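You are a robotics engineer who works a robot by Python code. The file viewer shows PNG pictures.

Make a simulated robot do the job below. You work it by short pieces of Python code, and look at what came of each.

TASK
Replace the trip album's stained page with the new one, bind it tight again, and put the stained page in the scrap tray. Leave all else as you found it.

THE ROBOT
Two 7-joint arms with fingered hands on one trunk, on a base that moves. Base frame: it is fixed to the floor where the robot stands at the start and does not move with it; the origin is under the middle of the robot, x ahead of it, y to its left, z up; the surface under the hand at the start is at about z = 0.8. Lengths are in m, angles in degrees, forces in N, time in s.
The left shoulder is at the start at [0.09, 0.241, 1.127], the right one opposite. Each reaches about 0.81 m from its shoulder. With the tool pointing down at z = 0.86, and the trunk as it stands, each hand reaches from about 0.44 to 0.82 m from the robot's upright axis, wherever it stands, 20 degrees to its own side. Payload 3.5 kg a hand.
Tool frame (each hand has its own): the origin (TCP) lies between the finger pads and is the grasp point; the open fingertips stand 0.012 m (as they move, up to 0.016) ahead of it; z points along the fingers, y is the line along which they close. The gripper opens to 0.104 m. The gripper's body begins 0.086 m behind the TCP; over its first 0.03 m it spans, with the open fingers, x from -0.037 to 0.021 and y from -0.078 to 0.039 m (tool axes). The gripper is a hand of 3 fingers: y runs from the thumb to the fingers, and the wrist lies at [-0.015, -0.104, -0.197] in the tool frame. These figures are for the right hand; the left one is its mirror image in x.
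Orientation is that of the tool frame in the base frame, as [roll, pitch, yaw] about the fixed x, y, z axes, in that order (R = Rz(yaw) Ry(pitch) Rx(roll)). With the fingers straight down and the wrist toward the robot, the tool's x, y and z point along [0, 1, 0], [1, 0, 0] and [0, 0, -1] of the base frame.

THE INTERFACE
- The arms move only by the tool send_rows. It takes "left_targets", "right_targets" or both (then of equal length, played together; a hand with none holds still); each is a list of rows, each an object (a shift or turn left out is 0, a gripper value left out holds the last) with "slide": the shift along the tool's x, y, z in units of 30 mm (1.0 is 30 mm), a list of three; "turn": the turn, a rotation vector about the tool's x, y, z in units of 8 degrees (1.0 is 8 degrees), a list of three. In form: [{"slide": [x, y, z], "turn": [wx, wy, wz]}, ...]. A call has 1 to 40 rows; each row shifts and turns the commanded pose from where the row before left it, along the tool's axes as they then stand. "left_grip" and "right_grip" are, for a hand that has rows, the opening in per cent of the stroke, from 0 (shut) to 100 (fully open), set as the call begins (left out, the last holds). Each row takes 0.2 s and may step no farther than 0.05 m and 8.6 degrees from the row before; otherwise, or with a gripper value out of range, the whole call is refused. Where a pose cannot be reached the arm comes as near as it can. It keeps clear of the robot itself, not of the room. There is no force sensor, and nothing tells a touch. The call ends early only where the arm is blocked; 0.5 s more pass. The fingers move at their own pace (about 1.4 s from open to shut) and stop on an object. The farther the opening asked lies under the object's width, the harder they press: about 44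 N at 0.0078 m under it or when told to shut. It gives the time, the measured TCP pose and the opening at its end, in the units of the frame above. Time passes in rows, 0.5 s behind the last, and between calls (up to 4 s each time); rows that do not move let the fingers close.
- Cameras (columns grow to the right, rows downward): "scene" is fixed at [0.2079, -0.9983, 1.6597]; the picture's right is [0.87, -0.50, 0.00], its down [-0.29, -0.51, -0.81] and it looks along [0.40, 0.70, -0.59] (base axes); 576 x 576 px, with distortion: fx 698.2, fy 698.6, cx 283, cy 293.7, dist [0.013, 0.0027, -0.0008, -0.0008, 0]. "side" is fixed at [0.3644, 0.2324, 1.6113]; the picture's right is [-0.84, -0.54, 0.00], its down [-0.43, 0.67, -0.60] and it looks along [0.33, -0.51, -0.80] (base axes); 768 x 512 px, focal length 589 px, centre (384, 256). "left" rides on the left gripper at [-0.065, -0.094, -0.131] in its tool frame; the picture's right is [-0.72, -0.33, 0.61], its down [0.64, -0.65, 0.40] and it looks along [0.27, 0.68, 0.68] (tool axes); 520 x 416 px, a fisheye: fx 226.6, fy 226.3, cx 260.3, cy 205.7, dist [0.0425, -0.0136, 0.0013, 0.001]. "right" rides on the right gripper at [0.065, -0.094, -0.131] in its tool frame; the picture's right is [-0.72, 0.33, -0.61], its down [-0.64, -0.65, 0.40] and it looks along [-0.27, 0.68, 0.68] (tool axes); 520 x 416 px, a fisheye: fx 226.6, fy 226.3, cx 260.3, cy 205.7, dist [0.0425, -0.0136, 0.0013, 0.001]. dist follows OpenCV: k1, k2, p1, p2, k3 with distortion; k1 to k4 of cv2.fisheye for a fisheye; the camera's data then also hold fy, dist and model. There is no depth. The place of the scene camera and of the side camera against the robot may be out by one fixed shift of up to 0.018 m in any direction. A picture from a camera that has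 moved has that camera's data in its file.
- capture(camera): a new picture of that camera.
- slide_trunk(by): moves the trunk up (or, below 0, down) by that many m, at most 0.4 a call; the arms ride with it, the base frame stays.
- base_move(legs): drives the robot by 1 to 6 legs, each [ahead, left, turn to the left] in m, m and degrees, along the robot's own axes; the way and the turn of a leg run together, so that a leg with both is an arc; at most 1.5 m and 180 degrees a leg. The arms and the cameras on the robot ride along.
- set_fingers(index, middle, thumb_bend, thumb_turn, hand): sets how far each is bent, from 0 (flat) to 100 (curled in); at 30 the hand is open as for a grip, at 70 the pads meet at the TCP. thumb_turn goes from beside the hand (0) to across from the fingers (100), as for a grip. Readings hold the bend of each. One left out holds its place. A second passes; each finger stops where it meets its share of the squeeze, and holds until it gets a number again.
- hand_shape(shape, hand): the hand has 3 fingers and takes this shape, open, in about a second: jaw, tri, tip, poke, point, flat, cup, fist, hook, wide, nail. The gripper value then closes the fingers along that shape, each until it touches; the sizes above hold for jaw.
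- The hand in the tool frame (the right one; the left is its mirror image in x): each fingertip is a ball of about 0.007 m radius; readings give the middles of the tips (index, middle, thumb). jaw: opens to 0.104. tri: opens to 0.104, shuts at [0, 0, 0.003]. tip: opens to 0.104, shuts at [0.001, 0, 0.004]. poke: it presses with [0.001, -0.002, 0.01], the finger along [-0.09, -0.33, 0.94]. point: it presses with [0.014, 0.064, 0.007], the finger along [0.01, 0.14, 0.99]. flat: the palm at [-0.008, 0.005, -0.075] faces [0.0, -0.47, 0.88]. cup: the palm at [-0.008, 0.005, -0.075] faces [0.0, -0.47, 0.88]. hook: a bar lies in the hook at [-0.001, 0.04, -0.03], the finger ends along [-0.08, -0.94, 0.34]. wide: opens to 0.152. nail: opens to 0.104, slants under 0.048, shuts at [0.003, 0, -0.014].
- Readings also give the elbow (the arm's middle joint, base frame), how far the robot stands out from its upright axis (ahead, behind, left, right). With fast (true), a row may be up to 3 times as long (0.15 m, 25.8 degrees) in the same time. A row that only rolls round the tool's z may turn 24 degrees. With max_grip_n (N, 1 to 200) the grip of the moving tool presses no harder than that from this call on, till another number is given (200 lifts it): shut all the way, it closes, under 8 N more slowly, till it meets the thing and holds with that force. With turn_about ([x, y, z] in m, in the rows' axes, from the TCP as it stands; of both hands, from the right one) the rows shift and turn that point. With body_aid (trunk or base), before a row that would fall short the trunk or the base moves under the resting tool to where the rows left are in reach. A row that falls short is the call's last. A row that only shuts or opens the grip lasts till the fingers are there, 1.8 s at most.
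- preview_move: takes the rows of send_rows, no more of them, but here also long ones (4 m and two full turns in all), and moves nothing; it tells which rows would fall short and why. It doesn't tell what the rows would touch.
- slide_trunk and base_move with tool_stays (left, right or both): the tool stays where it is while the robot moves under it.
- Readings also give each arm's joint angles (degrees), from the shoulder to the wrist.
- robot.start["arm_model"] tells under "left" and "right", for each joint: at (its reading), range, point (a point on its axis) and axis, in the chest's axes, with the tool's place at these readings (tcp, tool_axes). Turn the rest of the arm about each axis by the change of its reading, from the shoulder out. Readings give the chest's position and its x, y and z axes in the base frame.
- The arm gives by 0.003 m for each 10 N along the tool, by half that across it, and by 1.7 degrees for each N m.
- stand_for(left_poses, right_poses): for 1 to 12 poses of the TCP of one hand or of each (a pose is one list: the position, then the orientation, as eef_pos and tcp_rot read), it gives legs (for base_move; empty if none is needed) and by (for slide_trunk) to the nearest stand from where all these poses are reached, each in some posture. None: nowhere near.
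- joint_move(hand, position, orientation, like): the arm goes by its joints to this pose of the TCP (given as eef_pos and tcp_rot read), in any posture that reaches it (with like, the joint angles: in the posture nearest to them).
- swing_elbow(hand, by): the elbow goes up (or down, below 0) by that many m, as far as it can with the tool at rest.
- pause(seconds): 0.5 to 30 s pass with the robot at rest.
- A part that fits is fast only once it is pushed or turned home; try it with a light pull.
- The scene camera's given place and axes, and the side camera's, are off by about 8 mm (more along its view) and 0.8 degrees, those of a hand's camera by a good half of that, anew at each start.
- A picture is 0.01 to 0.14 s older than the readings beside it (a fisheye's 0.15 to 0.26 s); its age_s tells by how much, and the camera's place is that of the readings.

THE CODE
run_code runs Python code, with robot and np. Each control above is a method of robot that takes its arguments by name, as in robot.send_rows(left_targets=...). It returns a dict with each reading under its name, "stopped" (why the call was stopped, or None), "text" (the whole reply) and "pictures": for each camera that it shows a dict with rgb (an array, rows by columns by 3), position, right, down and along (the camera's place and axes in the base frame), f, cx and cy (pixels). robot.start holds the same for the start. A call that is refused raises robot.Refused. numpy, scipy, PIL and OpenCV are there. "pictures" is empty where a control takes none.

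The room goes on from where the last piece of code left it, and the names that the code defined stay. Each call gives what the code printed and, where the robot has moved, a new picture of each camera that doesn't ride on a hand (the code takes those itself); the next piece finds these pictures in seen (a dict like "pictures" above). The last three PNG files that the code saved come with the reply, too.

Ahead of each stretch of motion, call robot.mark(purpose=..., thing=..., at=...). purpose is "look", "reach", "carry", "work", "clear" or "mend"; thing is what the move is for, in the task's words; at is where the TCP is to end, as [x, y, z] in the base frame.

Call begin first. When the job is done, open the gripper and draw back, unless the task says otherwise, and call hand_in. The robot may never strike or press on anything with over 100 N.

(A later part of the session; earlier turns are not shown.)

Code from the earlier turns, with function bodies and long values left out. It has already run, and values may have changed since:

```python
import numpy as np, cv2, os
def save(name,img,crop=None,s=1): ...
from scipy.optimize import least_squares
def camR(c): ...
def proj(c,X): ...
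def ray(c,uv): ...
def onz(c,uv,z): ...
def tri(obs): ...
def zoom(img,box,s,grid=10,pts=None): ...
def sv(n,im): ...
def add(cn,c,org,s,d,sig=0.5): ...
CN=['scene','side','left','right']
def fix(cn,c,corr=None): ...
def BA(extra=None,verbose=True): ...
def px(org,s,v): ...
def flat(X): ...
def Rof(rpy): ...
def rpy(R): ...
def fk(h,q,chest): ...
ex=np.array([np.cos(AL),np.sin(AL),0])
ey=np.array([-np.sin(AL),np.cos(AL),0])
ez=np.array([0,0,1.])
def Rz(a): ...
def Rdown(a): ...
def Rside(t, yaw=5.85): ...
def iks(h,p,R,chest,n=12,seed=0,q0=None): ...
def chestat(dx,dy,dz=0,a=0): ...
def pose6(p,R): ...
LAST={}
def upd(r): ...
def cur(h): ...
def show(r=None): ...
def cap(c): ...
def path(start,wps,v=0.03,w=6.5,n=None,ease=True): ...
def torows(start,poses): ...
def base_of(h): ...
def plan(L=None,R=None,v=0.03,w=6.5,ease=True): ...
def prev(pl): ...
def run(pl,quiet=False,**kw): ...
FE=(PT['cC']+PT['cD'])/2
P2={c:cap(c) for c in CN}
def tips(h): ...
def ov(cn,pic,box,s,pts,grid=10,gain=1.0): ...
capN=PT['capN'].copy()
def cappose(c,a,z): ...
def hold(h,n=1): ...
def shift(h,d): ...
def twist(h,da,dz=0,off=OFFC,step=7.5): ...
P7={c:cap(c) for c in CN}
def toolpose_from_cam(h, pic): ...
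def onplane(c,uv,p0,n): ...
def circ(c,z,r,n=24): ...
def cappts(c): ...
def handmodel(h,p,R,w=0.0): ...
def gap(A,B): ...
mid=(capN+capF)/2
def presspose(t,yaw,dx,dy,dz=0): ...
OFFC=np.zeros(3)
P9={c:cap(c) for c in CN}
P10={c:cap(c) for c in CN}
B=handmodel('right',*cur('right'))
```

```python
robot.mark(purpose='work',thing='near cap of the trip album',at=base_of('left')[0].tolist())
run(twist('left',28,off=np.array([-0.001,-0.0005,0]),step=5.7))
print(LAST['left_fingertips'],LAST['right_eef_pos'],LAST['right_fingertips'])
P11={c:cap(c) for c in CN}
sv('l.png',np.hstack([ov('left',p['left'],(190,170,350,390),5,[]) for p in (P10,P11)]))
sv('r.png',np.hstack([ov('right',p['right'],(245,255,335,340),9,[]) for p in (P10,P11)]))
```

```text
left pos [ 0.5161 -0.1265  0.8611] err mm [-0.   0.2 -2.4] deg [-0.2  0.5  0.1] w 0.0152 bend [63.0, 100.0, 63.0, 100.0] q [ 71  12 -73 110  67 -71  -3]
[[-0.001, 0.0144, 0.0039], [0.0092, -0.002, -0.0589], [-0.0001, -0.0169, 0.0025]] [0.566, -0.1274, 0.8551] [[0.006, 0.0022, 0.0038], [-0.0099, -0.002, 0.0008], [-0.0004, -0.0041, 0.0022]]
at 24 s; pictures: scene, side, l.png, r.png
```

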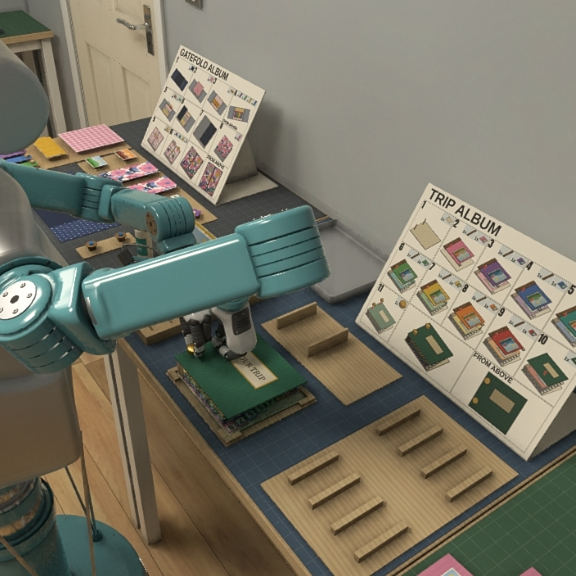

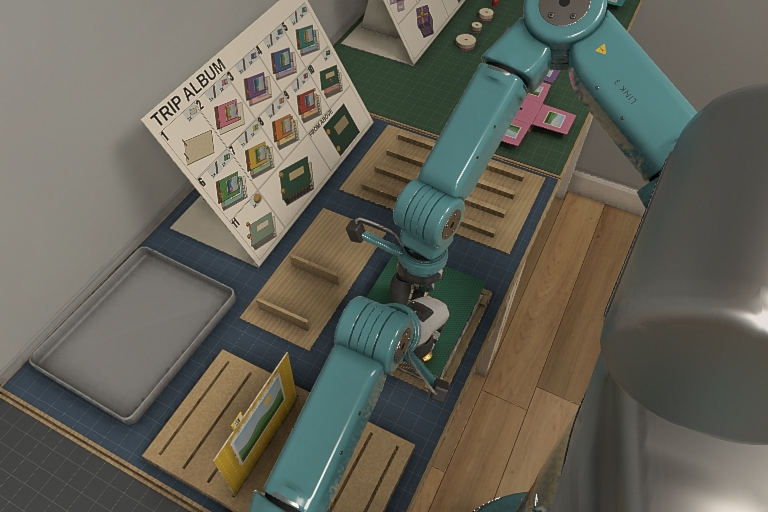

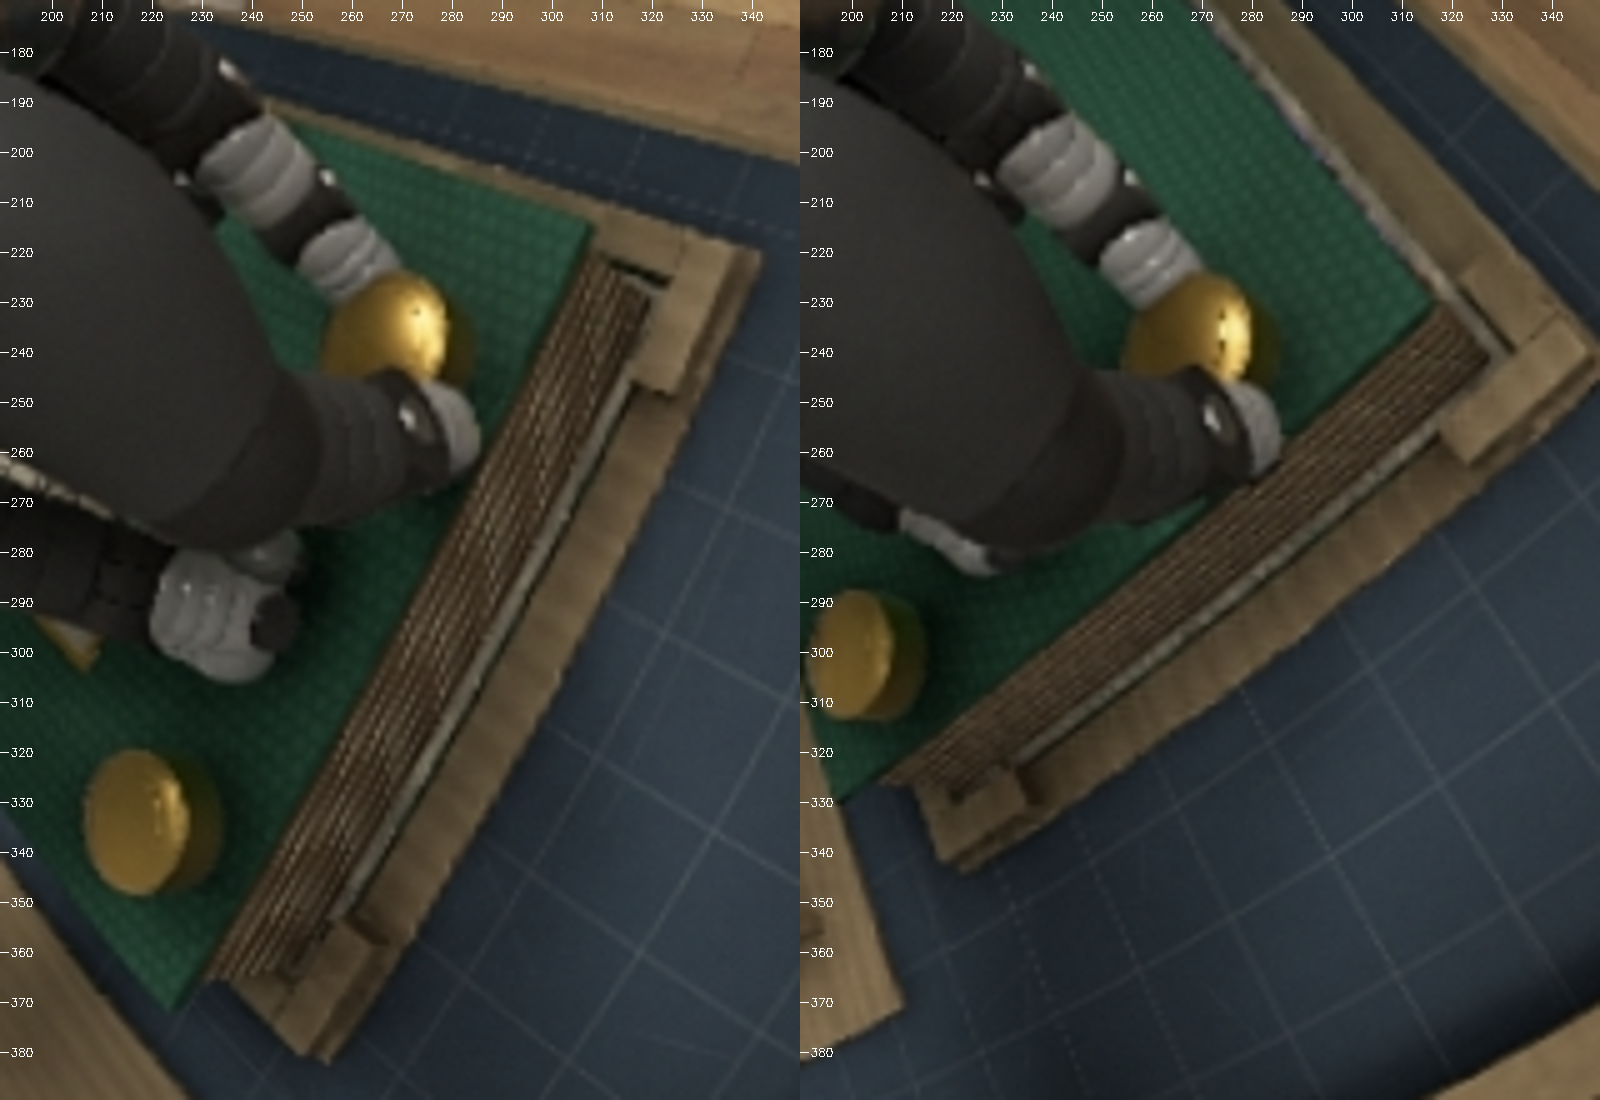

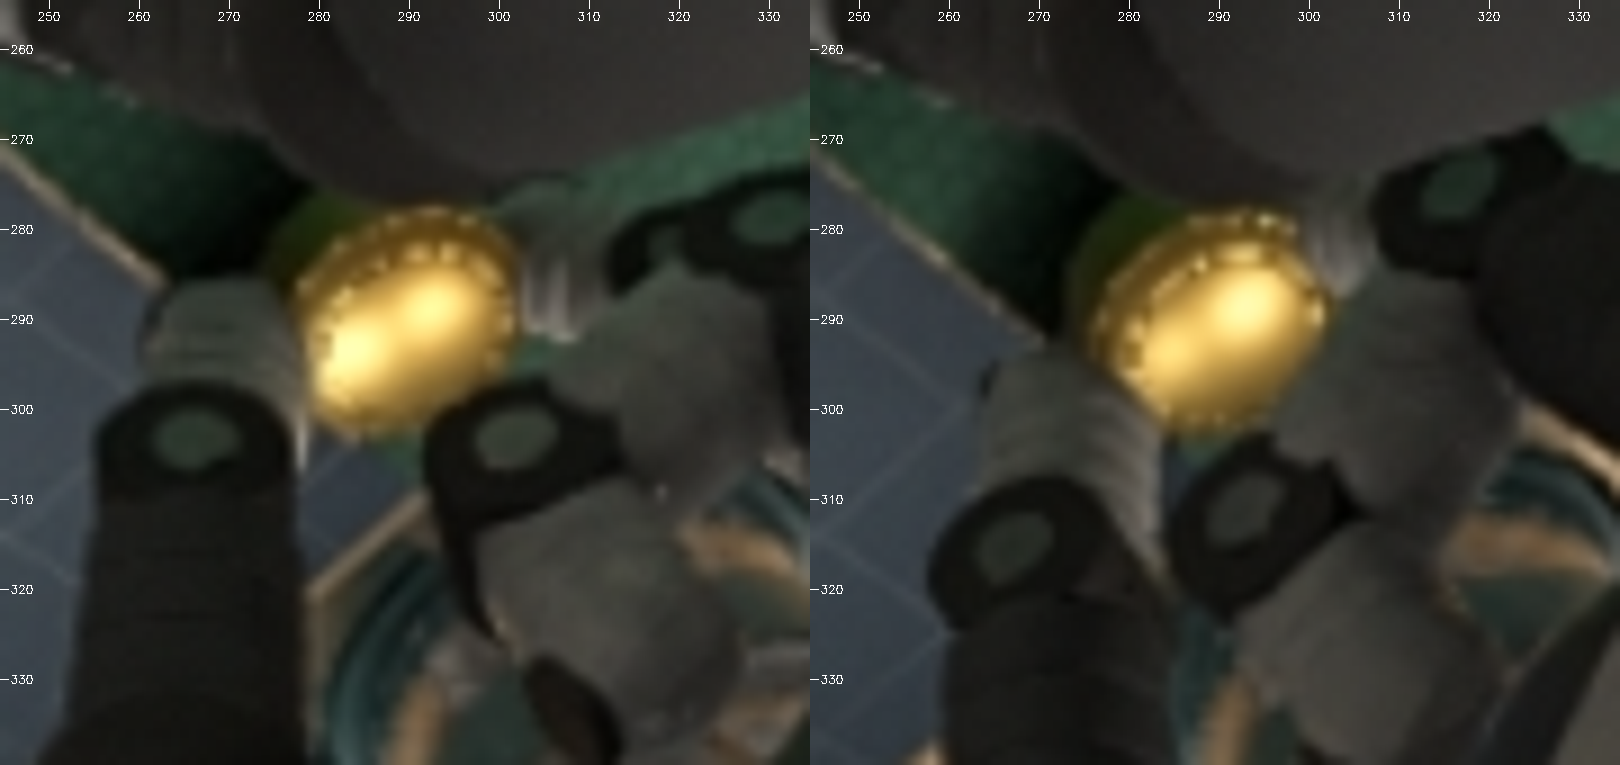

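```python
preR=(np.r_[(FE-0.065*ey-0.02*ex)[:2],0.875],Rside(28))
robot.mark(purpose='clear',thing='album spine',at=preR[0].tolist())
p0,R0=base_of('right')
plR=path(base_of('right'),[(p0+[0,0,0.022]-0.005*ey,R0),(p0+[0,0,0.04]-0.12*ey,Rside(35,8)),preR])
l0=shift('left',[0,0,-0.005]); 
pl={'right':plR,'left':[l0]*len(plR)}
prev(pl); run(pl,right_grip=28)
robot.mark(purpose='work',thing='near cap of the trip album',at=base_of('left')[0].tolist())
P12={c:cap(c) for c in CN}
tw=twist('left',80,0.0003,off=np.array([-0.0007,-0.0008,0])); prev(tw)
```

```text
10 rows: every row is in reach
left fingertips at the last pose, as now bent (base frame): [[0.516, -0.141, 0.855], [0.525, -0.124, 0.918], [0.515, -0.109, 0.856]]
right fingertips at the last pose, as now bent (base frame): [[0.573, -0.354, 0.871], [0.557, -0.356, 0.876], [0.567, -0.353, 0.878]]
right pos [ 0.5674 -0.3563  0.8748] err mm [-1.2  0.7 -0.2] deg [ 0.3  0.1 -0.1] w 0.0281 bend [59.0, 59.0, 59.0, 100.0] q [-36  89  35 115 108 -70 108]
left pos [ 0.5172 -0.1254  0.8589] err mm [1.1 1.3 0.4] deg [-0.   0.1 -0.1] w 0.0157 bend [63.0, 100.0, 63.0, 100.0] q [ 71  12 -74 111  67 -71  -3]
11 rows: every row is in reach
left fingertips at the last pose, as now bent (base frame): [[0.531, -0.128, 0.855], [0.515, -0.116, 0.918], [0.5, -0.124, 0.856]]
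at 26 s; pictures: scene, side
```

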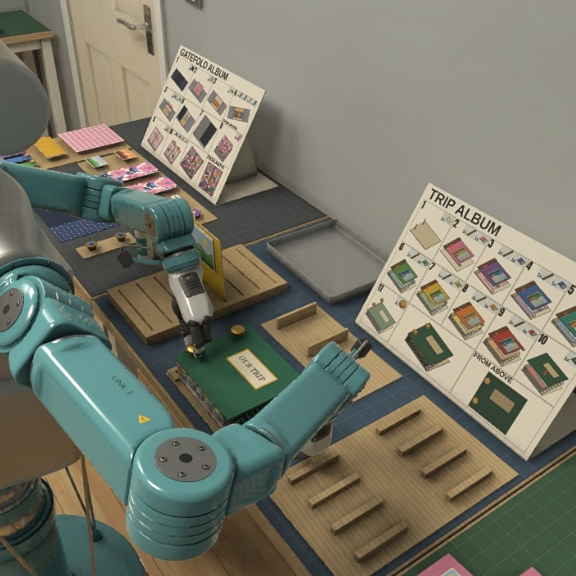

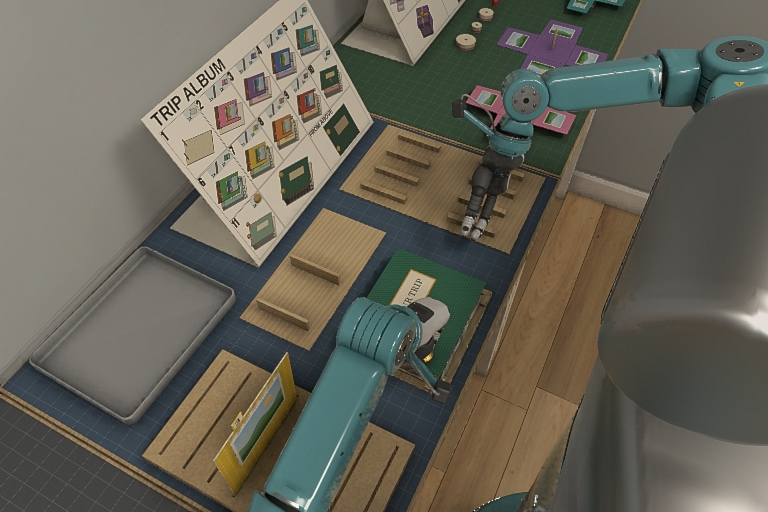

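```python
run(tw)
print(LAST['left_fingertips'])
P13={c:cap(c) for c in CN}
sv('l.png',ov('left',P13['left'],(150,130,400,380),5,[]))
c=fix('right',P13['right']); u=proj(c,mid)[0].astype(int); bx=(u[0]-50,u[1]-35,u[0]+50,u[1]+45)
sv('r.png',np.hstack([ov('right',p['right'],bx,9,[]) for p in (P12,P13)]))
```

```text
left pos [ 0.5162 -0.1247  0.8578] err mm [-0.1  0.6 -1. ] deg [-0.   0.   0.1] w 0.0156 bend [64.0, 100.0, 63.0, 100.0] q [  67   -3  -82  118   22 -114   84]
[[-0.001, 0.0144, 0.0039], [0.0092, -0.002, -0.0589], [-0.0013, -0.0166, 0.0028]]
at 29 s; pictures: scene, side, l.png, r.png
```

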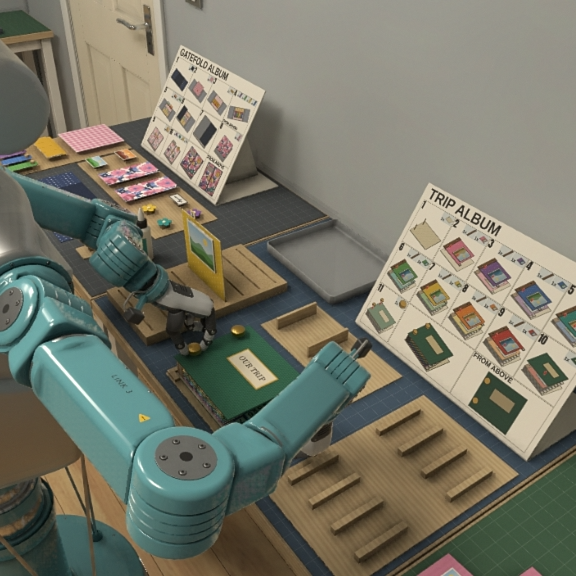

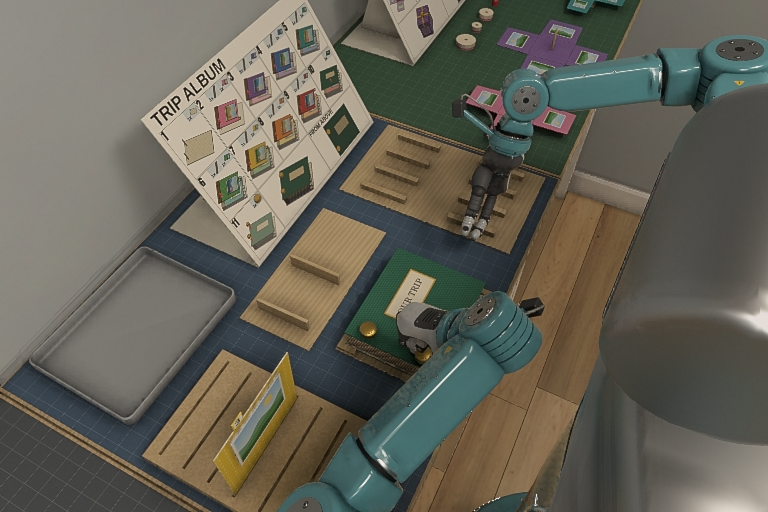

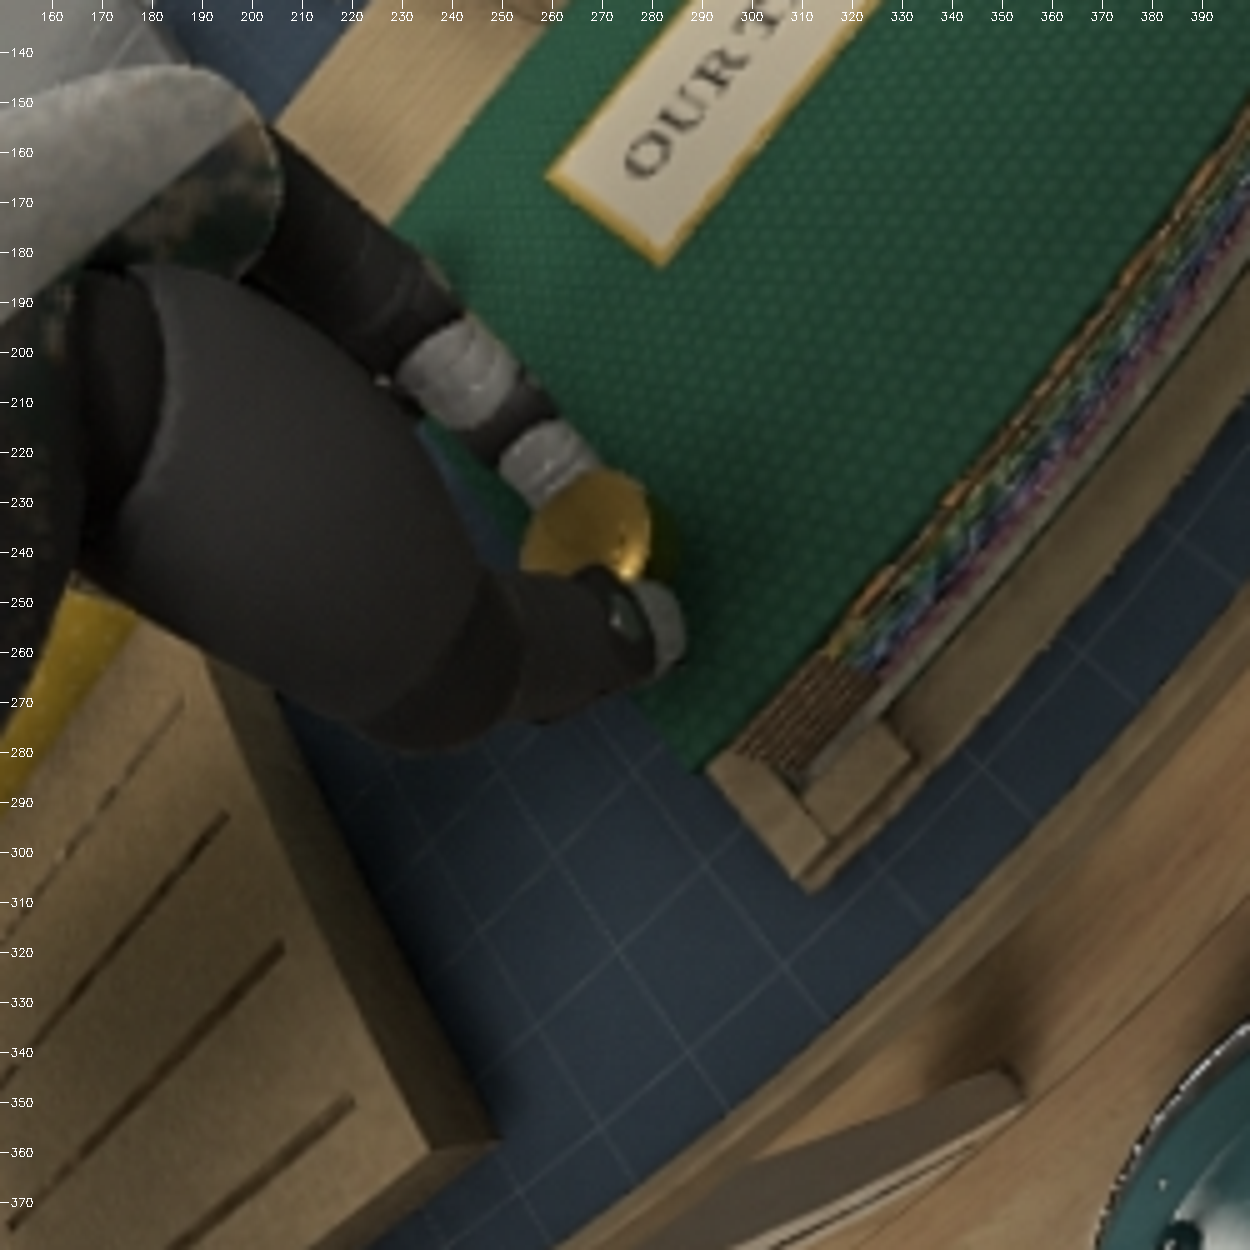

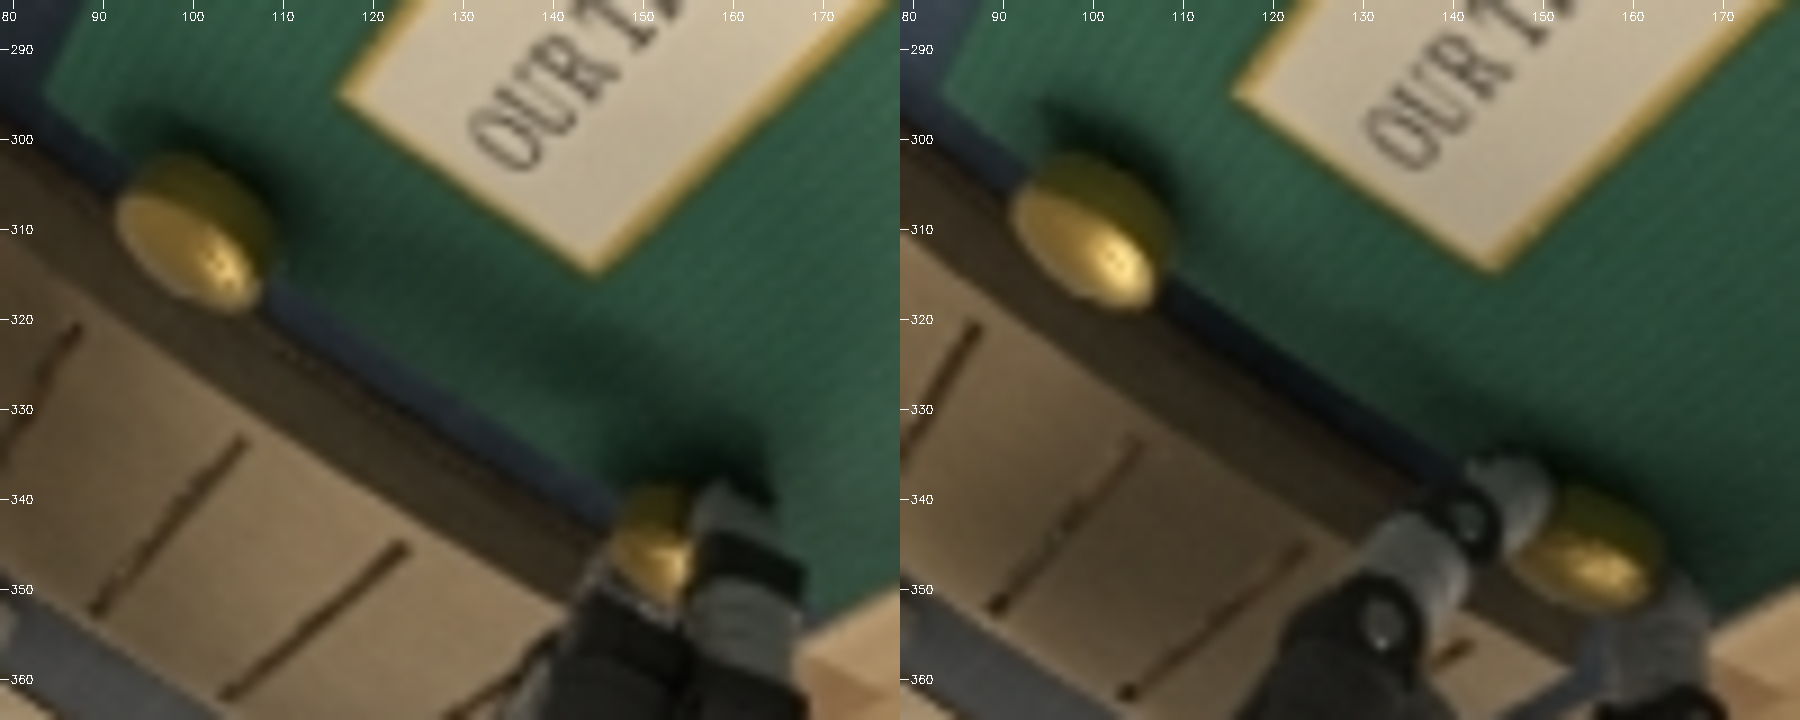

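```python
def ortho(cn,pic,o,a,b,ra,rb,res=0.0002,gain=1.0,fixed=False):
    c=pic if fixed else fix(cn,pic)
    A=np.arange(ra[0],ra[1],res); B=np.arange(rb[1],rb[0],-res)
    G=o+A[None,:,None]*a+B[:,None,None]*b
    uv=proj(c,G.reshape(-1,3)).reshape(len(B),len(A),2).astype(np.float32)
    im=cv2.remap(pic['rgb'],uv[...,0],uv[...,1],cv2.INTER_CUBIC)
    if gain!=1: im=(255*(im/255.)**(1/gain)).astype(np.uint8)
    return im
def hl(im,rb,res,zs,col=(255,0,255)):
    im=im.copy()
    for z in zs: 
        y=int((rb[1]-z)/res); im[y,::4]=col
    return im
ims=[hl(ortho('right',p['right'],mid,ex,ez,(-0.085,0.085),(-0.025,0.028),0.0001,1.4),(-0.025,0.028),0.0001,[0.022,0.0085,-0.006]) for p in (P2,P7,P13)]
sv('r.png',np.vstack(ims))
```

```text
at 29 s; pictures: r.png
```

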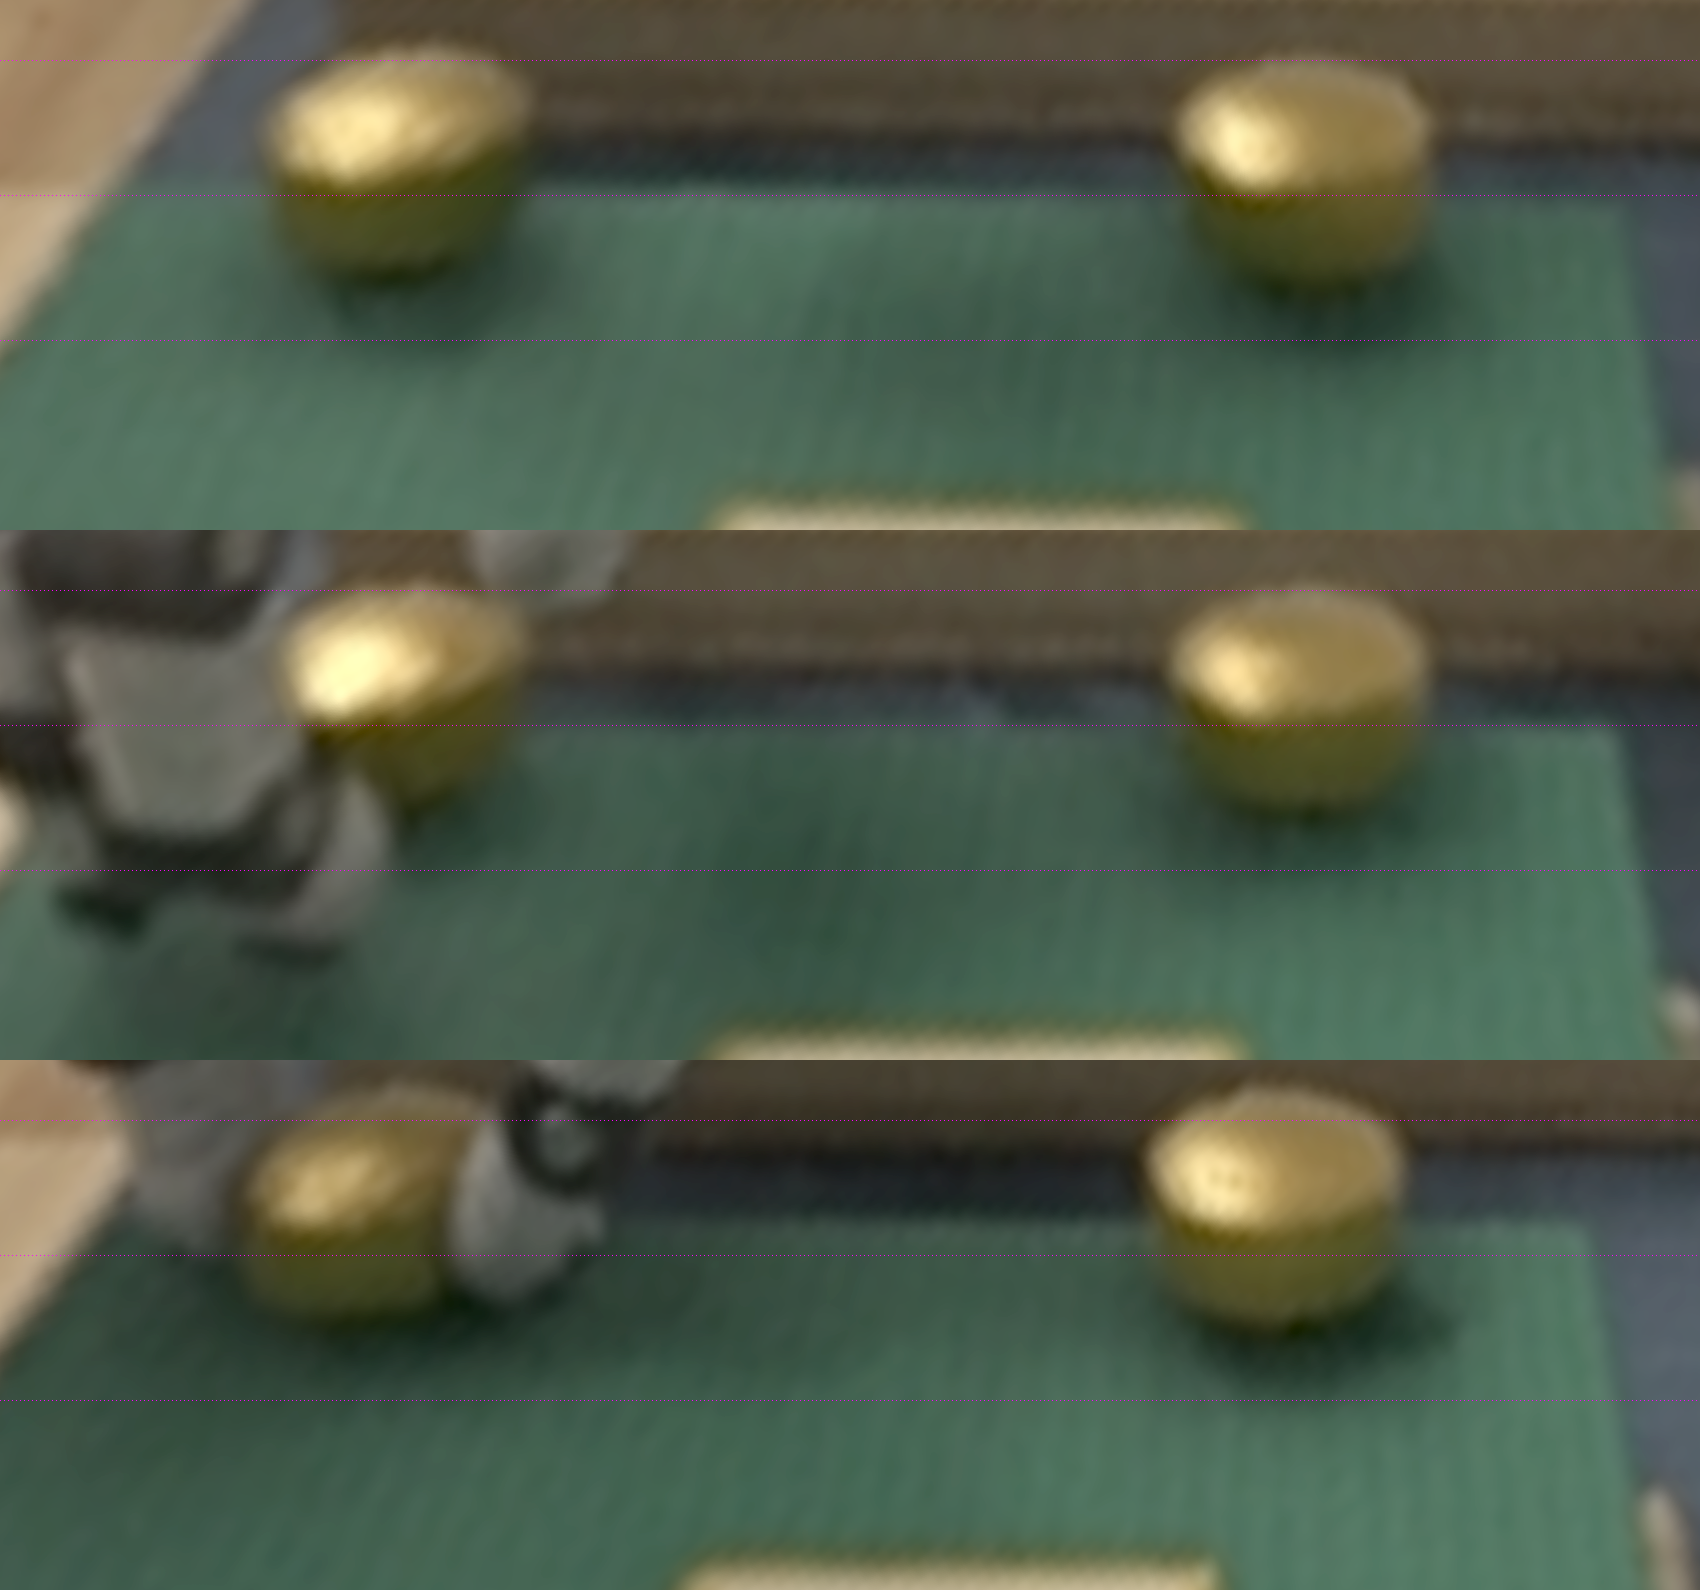

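```python
def heading(h):
    R=base_of(h)[1]; return np.degrees(np.arctan2(R[1,1],R[0,1]))
def roll(h,da,step=12):
    p,R=base_of(h); n=int(np.ceil(abs(da)/step)); wt=np.ones(n)
    if n>=5:
        n+=1; wt=np.ones(n); wt[0]=.6; wt[-1]=.5
    u=np.cumsum(wt)/wt.sum()
    return {h:[(p,Rz(da*t)@R) for t in u]}
def clean(rows):
    for r in rows:
        for k in('slide','turn'): r[k]=[0.0 if abs(x)<1e-7 else x for x in r[k]]
    return rows
_tr=torows
def torows(start,poses): return clean(_tr(start,poses))
print(heading('left'),base_of('left')[0])
prev(roll('left',-160,16))
```

```text
-7.000000000000017 [ 0.5163 -0.1253  0.8588]
11 rows: every row is in reach
left fingertips at the last pose, as now bent (base frame): [[0.501, -0.127, 0.855], [0.52, -0.133, 0.918], [0.533, -0.12, 0.856]]
at 29 s; pictures: scene, side
```

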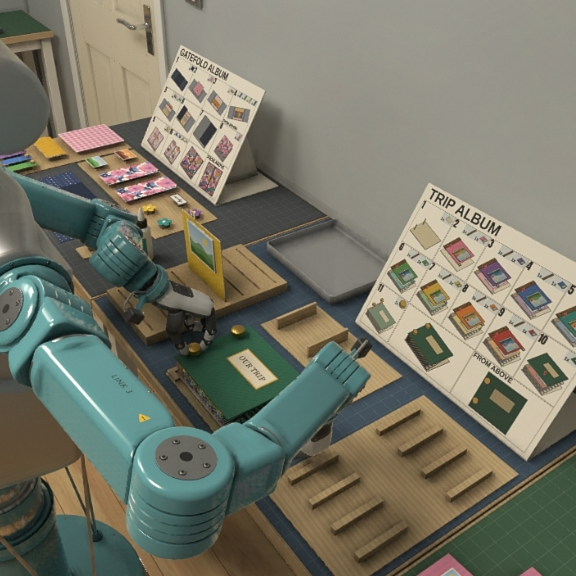

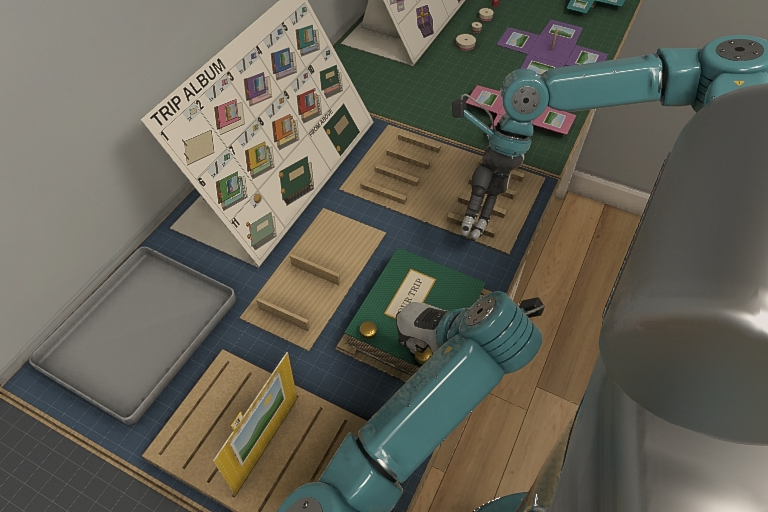

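```python
robot.mark(purpose='work',thing='near cap of the trip album',at=base_of('left')[0].tolist())
pl=roll('left',-160,16); pl['left']=[base_of('left')]+pl['left']
run(pl,left_grip=38)
P14={c:cap(c) for c in CN}
run(hold('left'),left_grip=0,max_grip_n=18); print(LAST['left_fingertips'])
run(roll('left',160,11)); print(LAST['left_fingertips'])
P15={c:cap(c) for c in CN}
ims=[hl(ortho('right',p['right'],mid,ex,ez,(-0.085,0.085),(-0.025,0.028),0.0001,1.4),(-0.025,0.028),0.0001,[0.022,0.0085,-0.006]) for p in (P13,P14,P15)]
sv('r.png',np.vstack(ims))
sv('l.png',np.hstack([ov('left',p['left'],(235,165,335,315),8,[]) for p in (P13,P15)]))
```

```text
left pos [ 0.5168 -0.1255  0.8601] err mm [ 0.5 -0.2  1.3] deg [ 0.1  0.3 -0.5] w 0.038 bend [54.0, 93.0, 55.0, 100.0] q [ 87  -8 -85  69 112 -95 -94]
left pos [ 0.5158 -0.1243  0.8598] err mm [-0.5  1.   1. ] deg [ 0.3  0.3 -0.3] w 0.0166 bend [62.0, 96.0, 63.0, 100.0] q [ 87  -8 -85  70 112 -95 -94]
[[0.0008, 0.0157, 0.0035], [0.0094, -0.0035, -0.0513], [-0.001, -0.016, 0.002]]
left pos [ 0.5149 -0.1273  0.8585] err mm [-1.4 -2.  -0.3] deg [-0.5  0.2 -0.4] w 0.0156 bend [64.0, 100.0, 63.0, 99.0] q [  80   -2  -90  118   33 -107   96]
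[[-0.0034, 0.0145, 0.004], [0.0091, -0.0023, -0.0588], [-0.0043, -0.0161, 0.0035]]
at 38 s; pictures: scene, side, r.png, l.png
```

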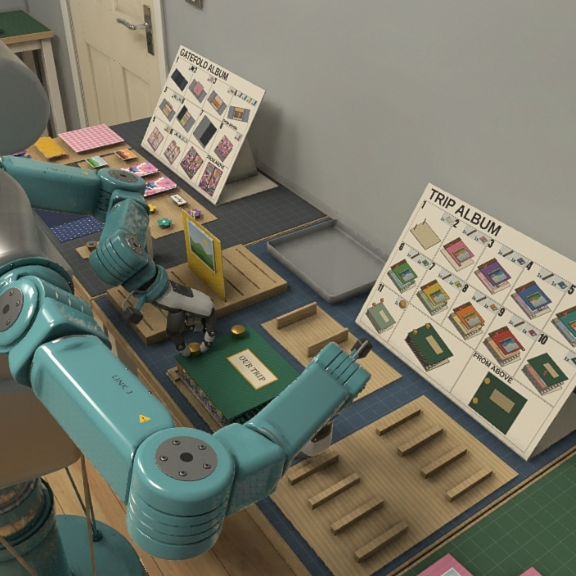

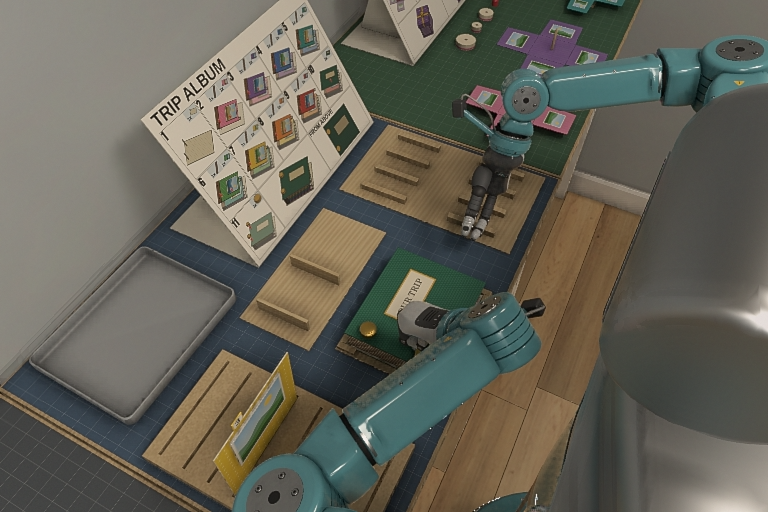

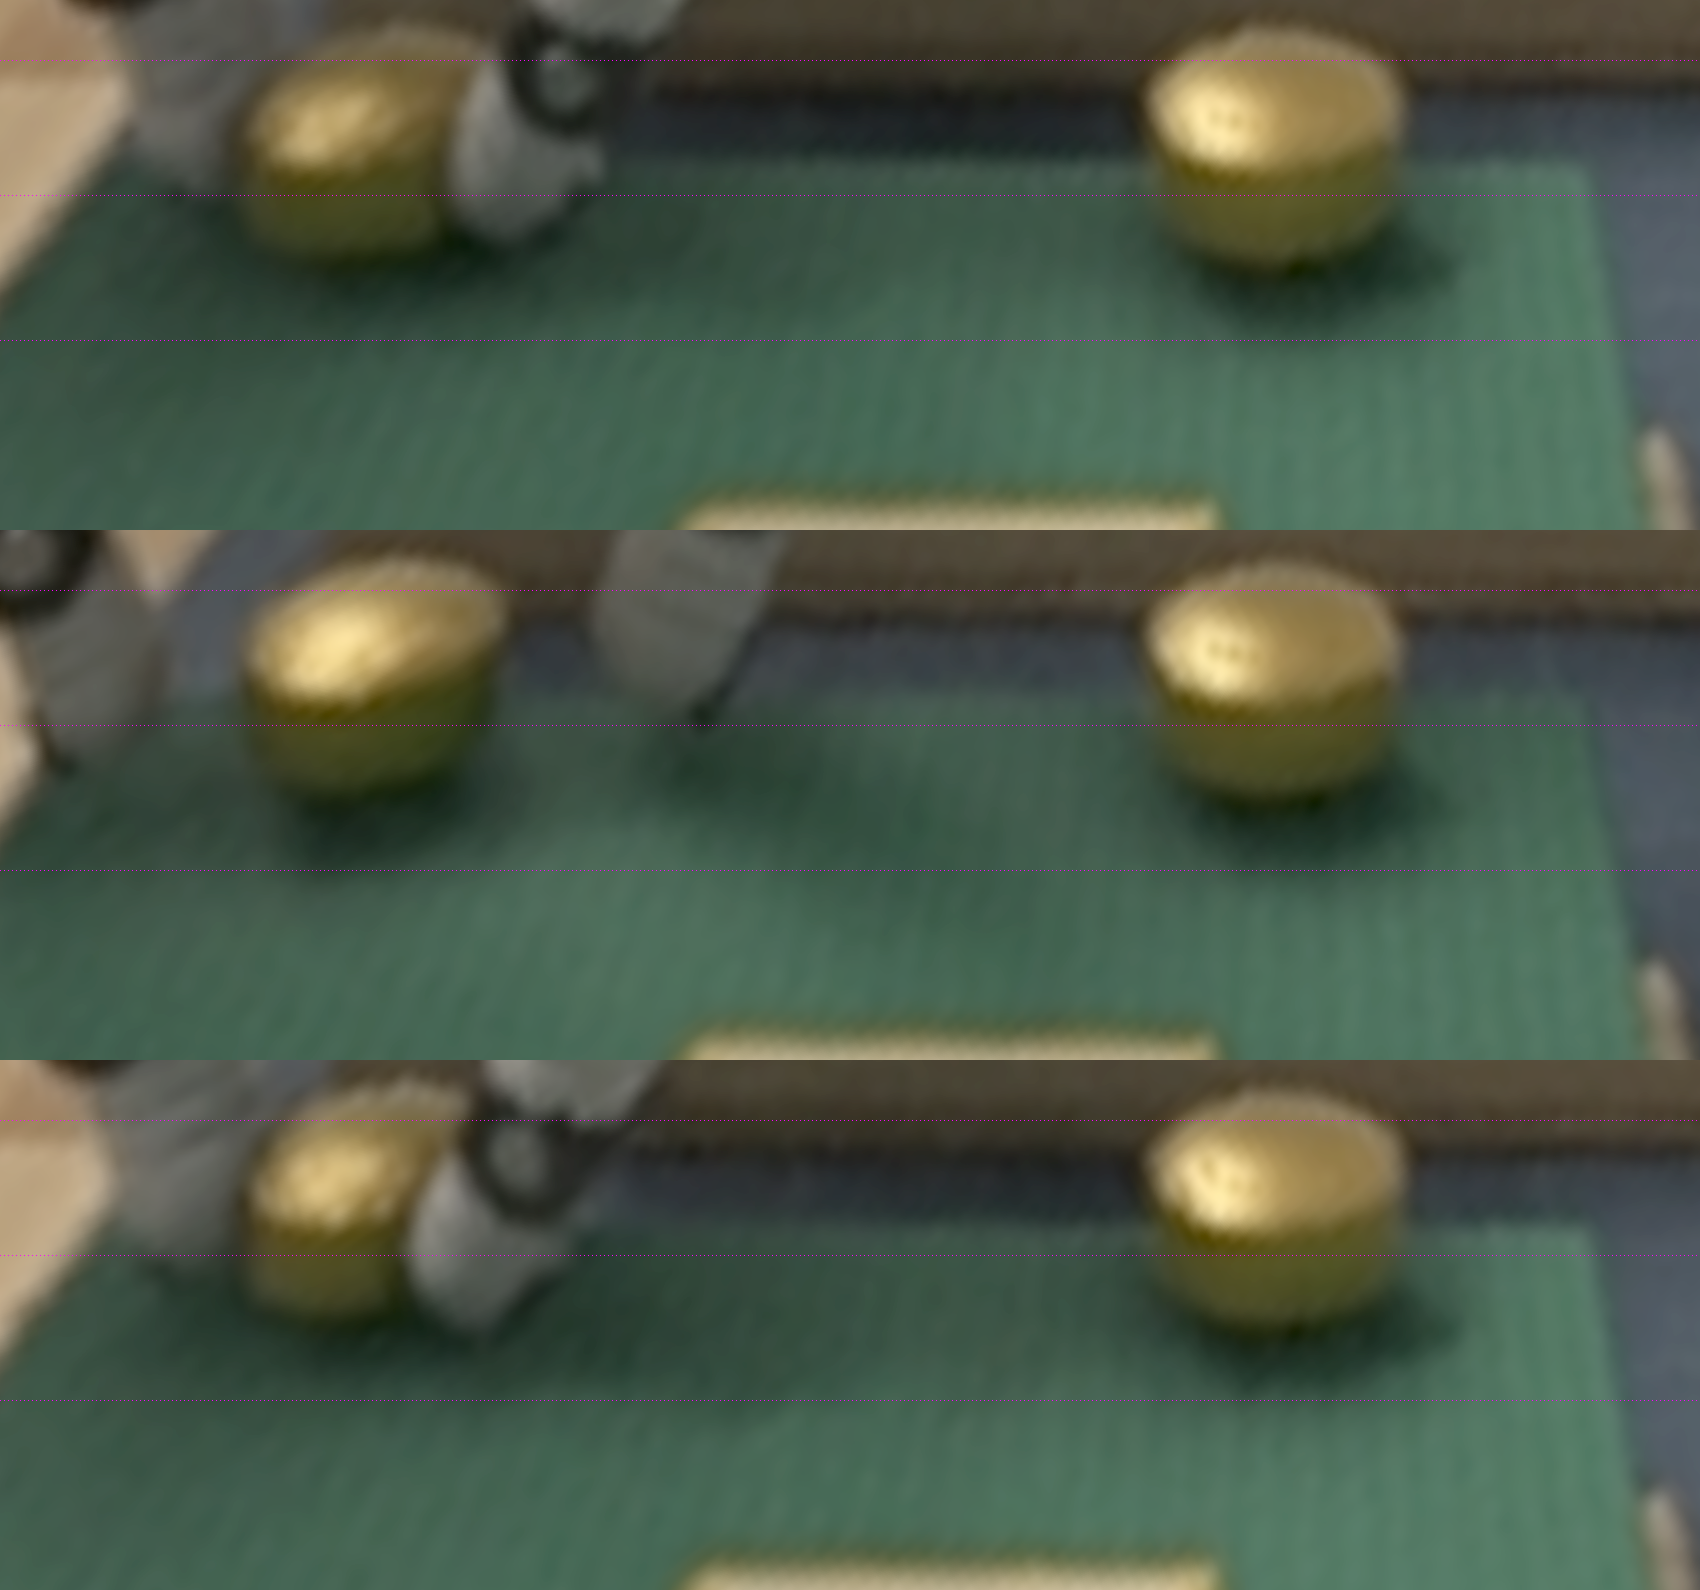

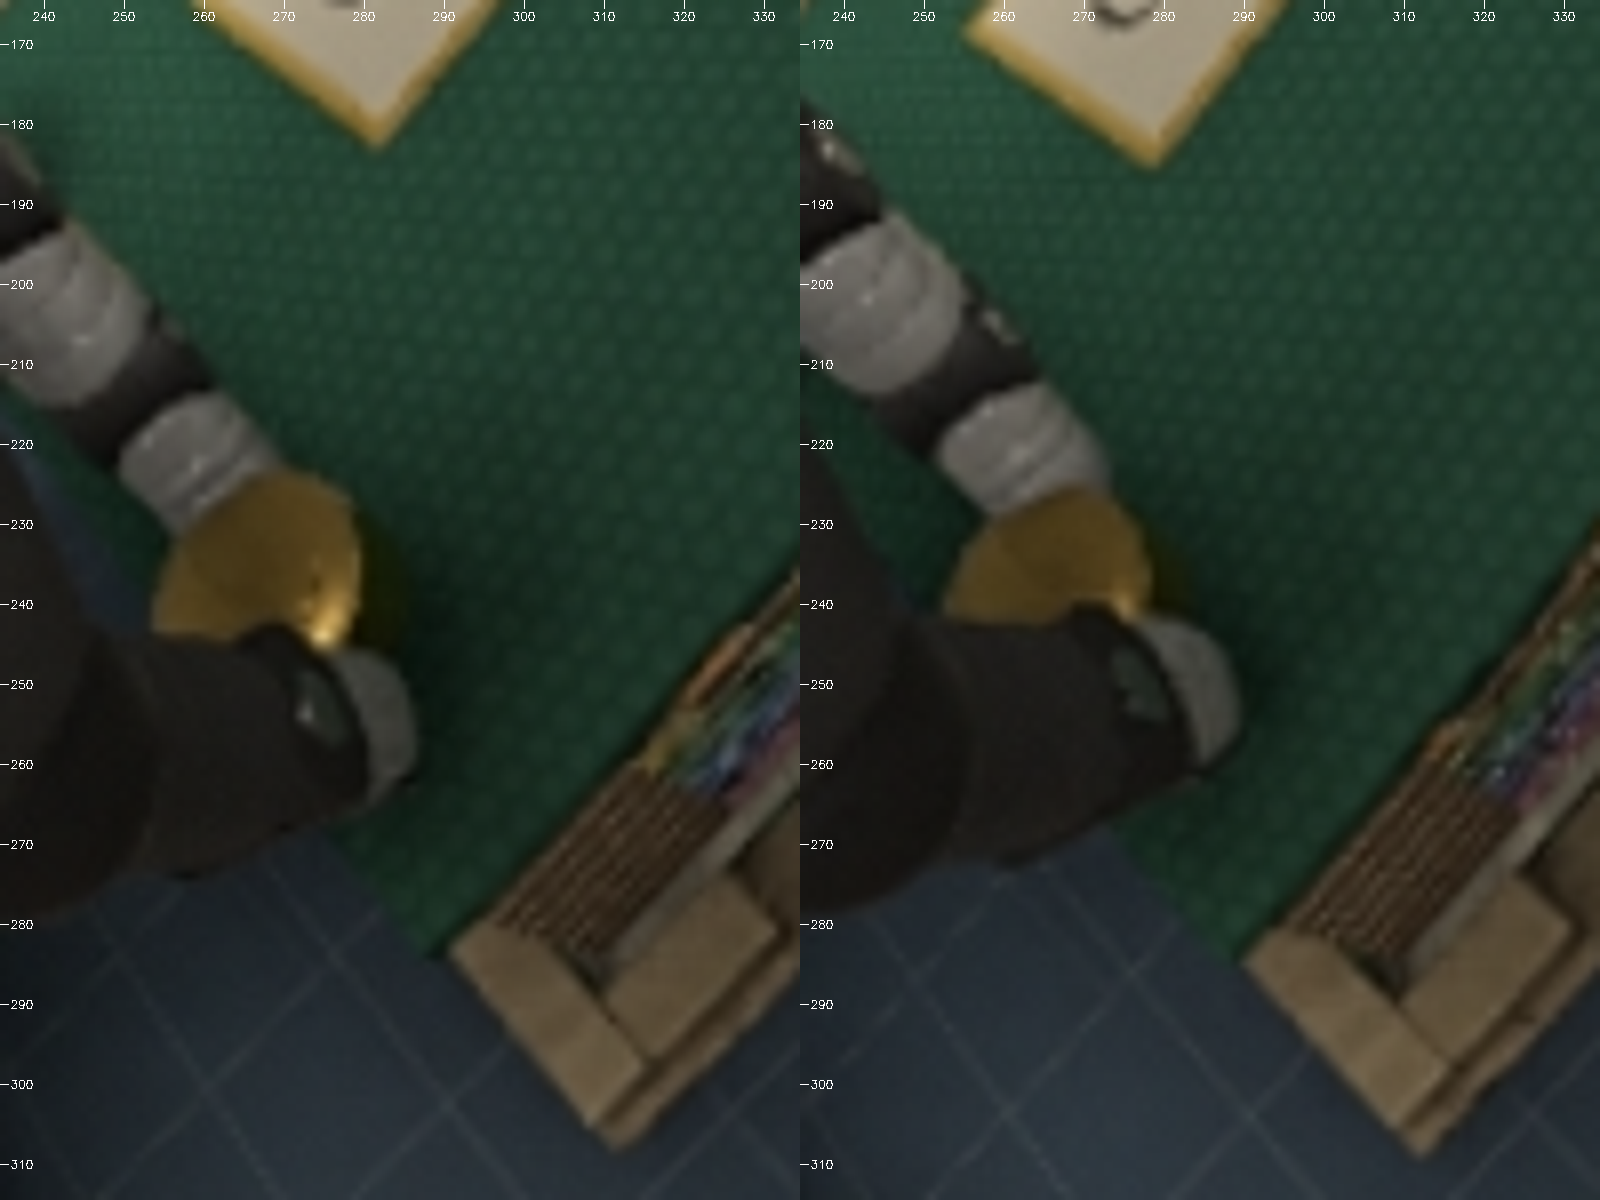

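```python
pl=roll('left',-130,16); pl['left']=[base_of('left')]+pl['left']
run(pl,left_grip=38)
P16={c:cap(c) for c in CN}
def gray(p): return cv2.cvtColor(p['rgb'],cv2.COLOR_RGB2GRAY).astype(np.float32)
def chroma(p):
    a=p['rgb'].astype(np.float32)+4; return np.log(a[...,0]/a[...,2])+np.log(a[...,0]/a[...,1])
def shiftest(A,B,box):
    x0,y0,x1,y1=box; X,Y=np.meshgrid(np.arange(x0,x1,dtype=np.float32),np.arange(y0,y1,dtype=np.float32))
    from scipy.ndimage import map_coordinates, gaussian_filter
    A=gaussian_filter(A,.7); B=gaussian_filter(B,.7); a=A[y0:y1,x0:x1].ravel()
    def f(d):
        b=map_coordinates(B,[Y.ravel()+d[1],X.ravel()+d[0]],order=3); M=np.c_[b,np.ones_like(b)]
        return M@np.linalg.lstsq(M,a,rcond=None)[0]-a
    s=least_squares(f,[0.01,0.01],diff_step=None,x_scale=1,jac='3-point'); return np.round(s.x,2)
c=fix('right',P16['right']); print('px per mm up',proj(c,capN+[0,0,.001])-proj(c,capN),'per mm ey',proj(c,capN+.001*ey)-proj(c,capN),'per mm ex',proj(c,capN+.001*ex)-proj(c,capN))
for fn in(gray,chroma):
    A,B=fn(P14['right']),fn(P16['right'])
    print('capN',shiftest(A,B,(145,336,165,355)),'capF',shiftest(A,B,(89,299,112,322)),'L1',shiftest(A,B,(135,305,155,320)),'L2',shiftest(A,B,(112,286,128,303)),'slot',shiftest(A,B,(85,330,110,356)))
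ims=[hl(ortho('right',p['right'],mid,ex,ez,(-0.085,0.085),(-0.025,0.028),0.0001,1.4),(-0.025,0.028),0.0001,[0.022,0.0085,-0.006]) for p in (P14,P16)]
sv('r.png',np.vstack(ims))
```

```text
left pos [ 0.5169 -0.124   0.8584] err mm [ 0.6  1.3 -0.4] deg [ 0.   0.4 -0.1] w 0.0395 bend [54.0, 93.0, 55.0, 100.0] q [ 88   3 -87  85 110 -74 -66]
px per mm up [[-0.2056  0.5542]] per mm ey [[-0.291  0.202]] per mm ex [[-0.5942 -0.3413]]
capN [0.02 0.52] capF [-0.01  0.11] L1 [0.17 0.1 ] L2 [0.07 0.18] slot [-0.2   0.53]
capN [-0.16  0.11] capF [0.11 0.3 ] L1 [0.05 0.09] L2 [0.03 0.13] slot [0.02 0.2 ]
at 42 s; pictures: scene, side, r.png
```

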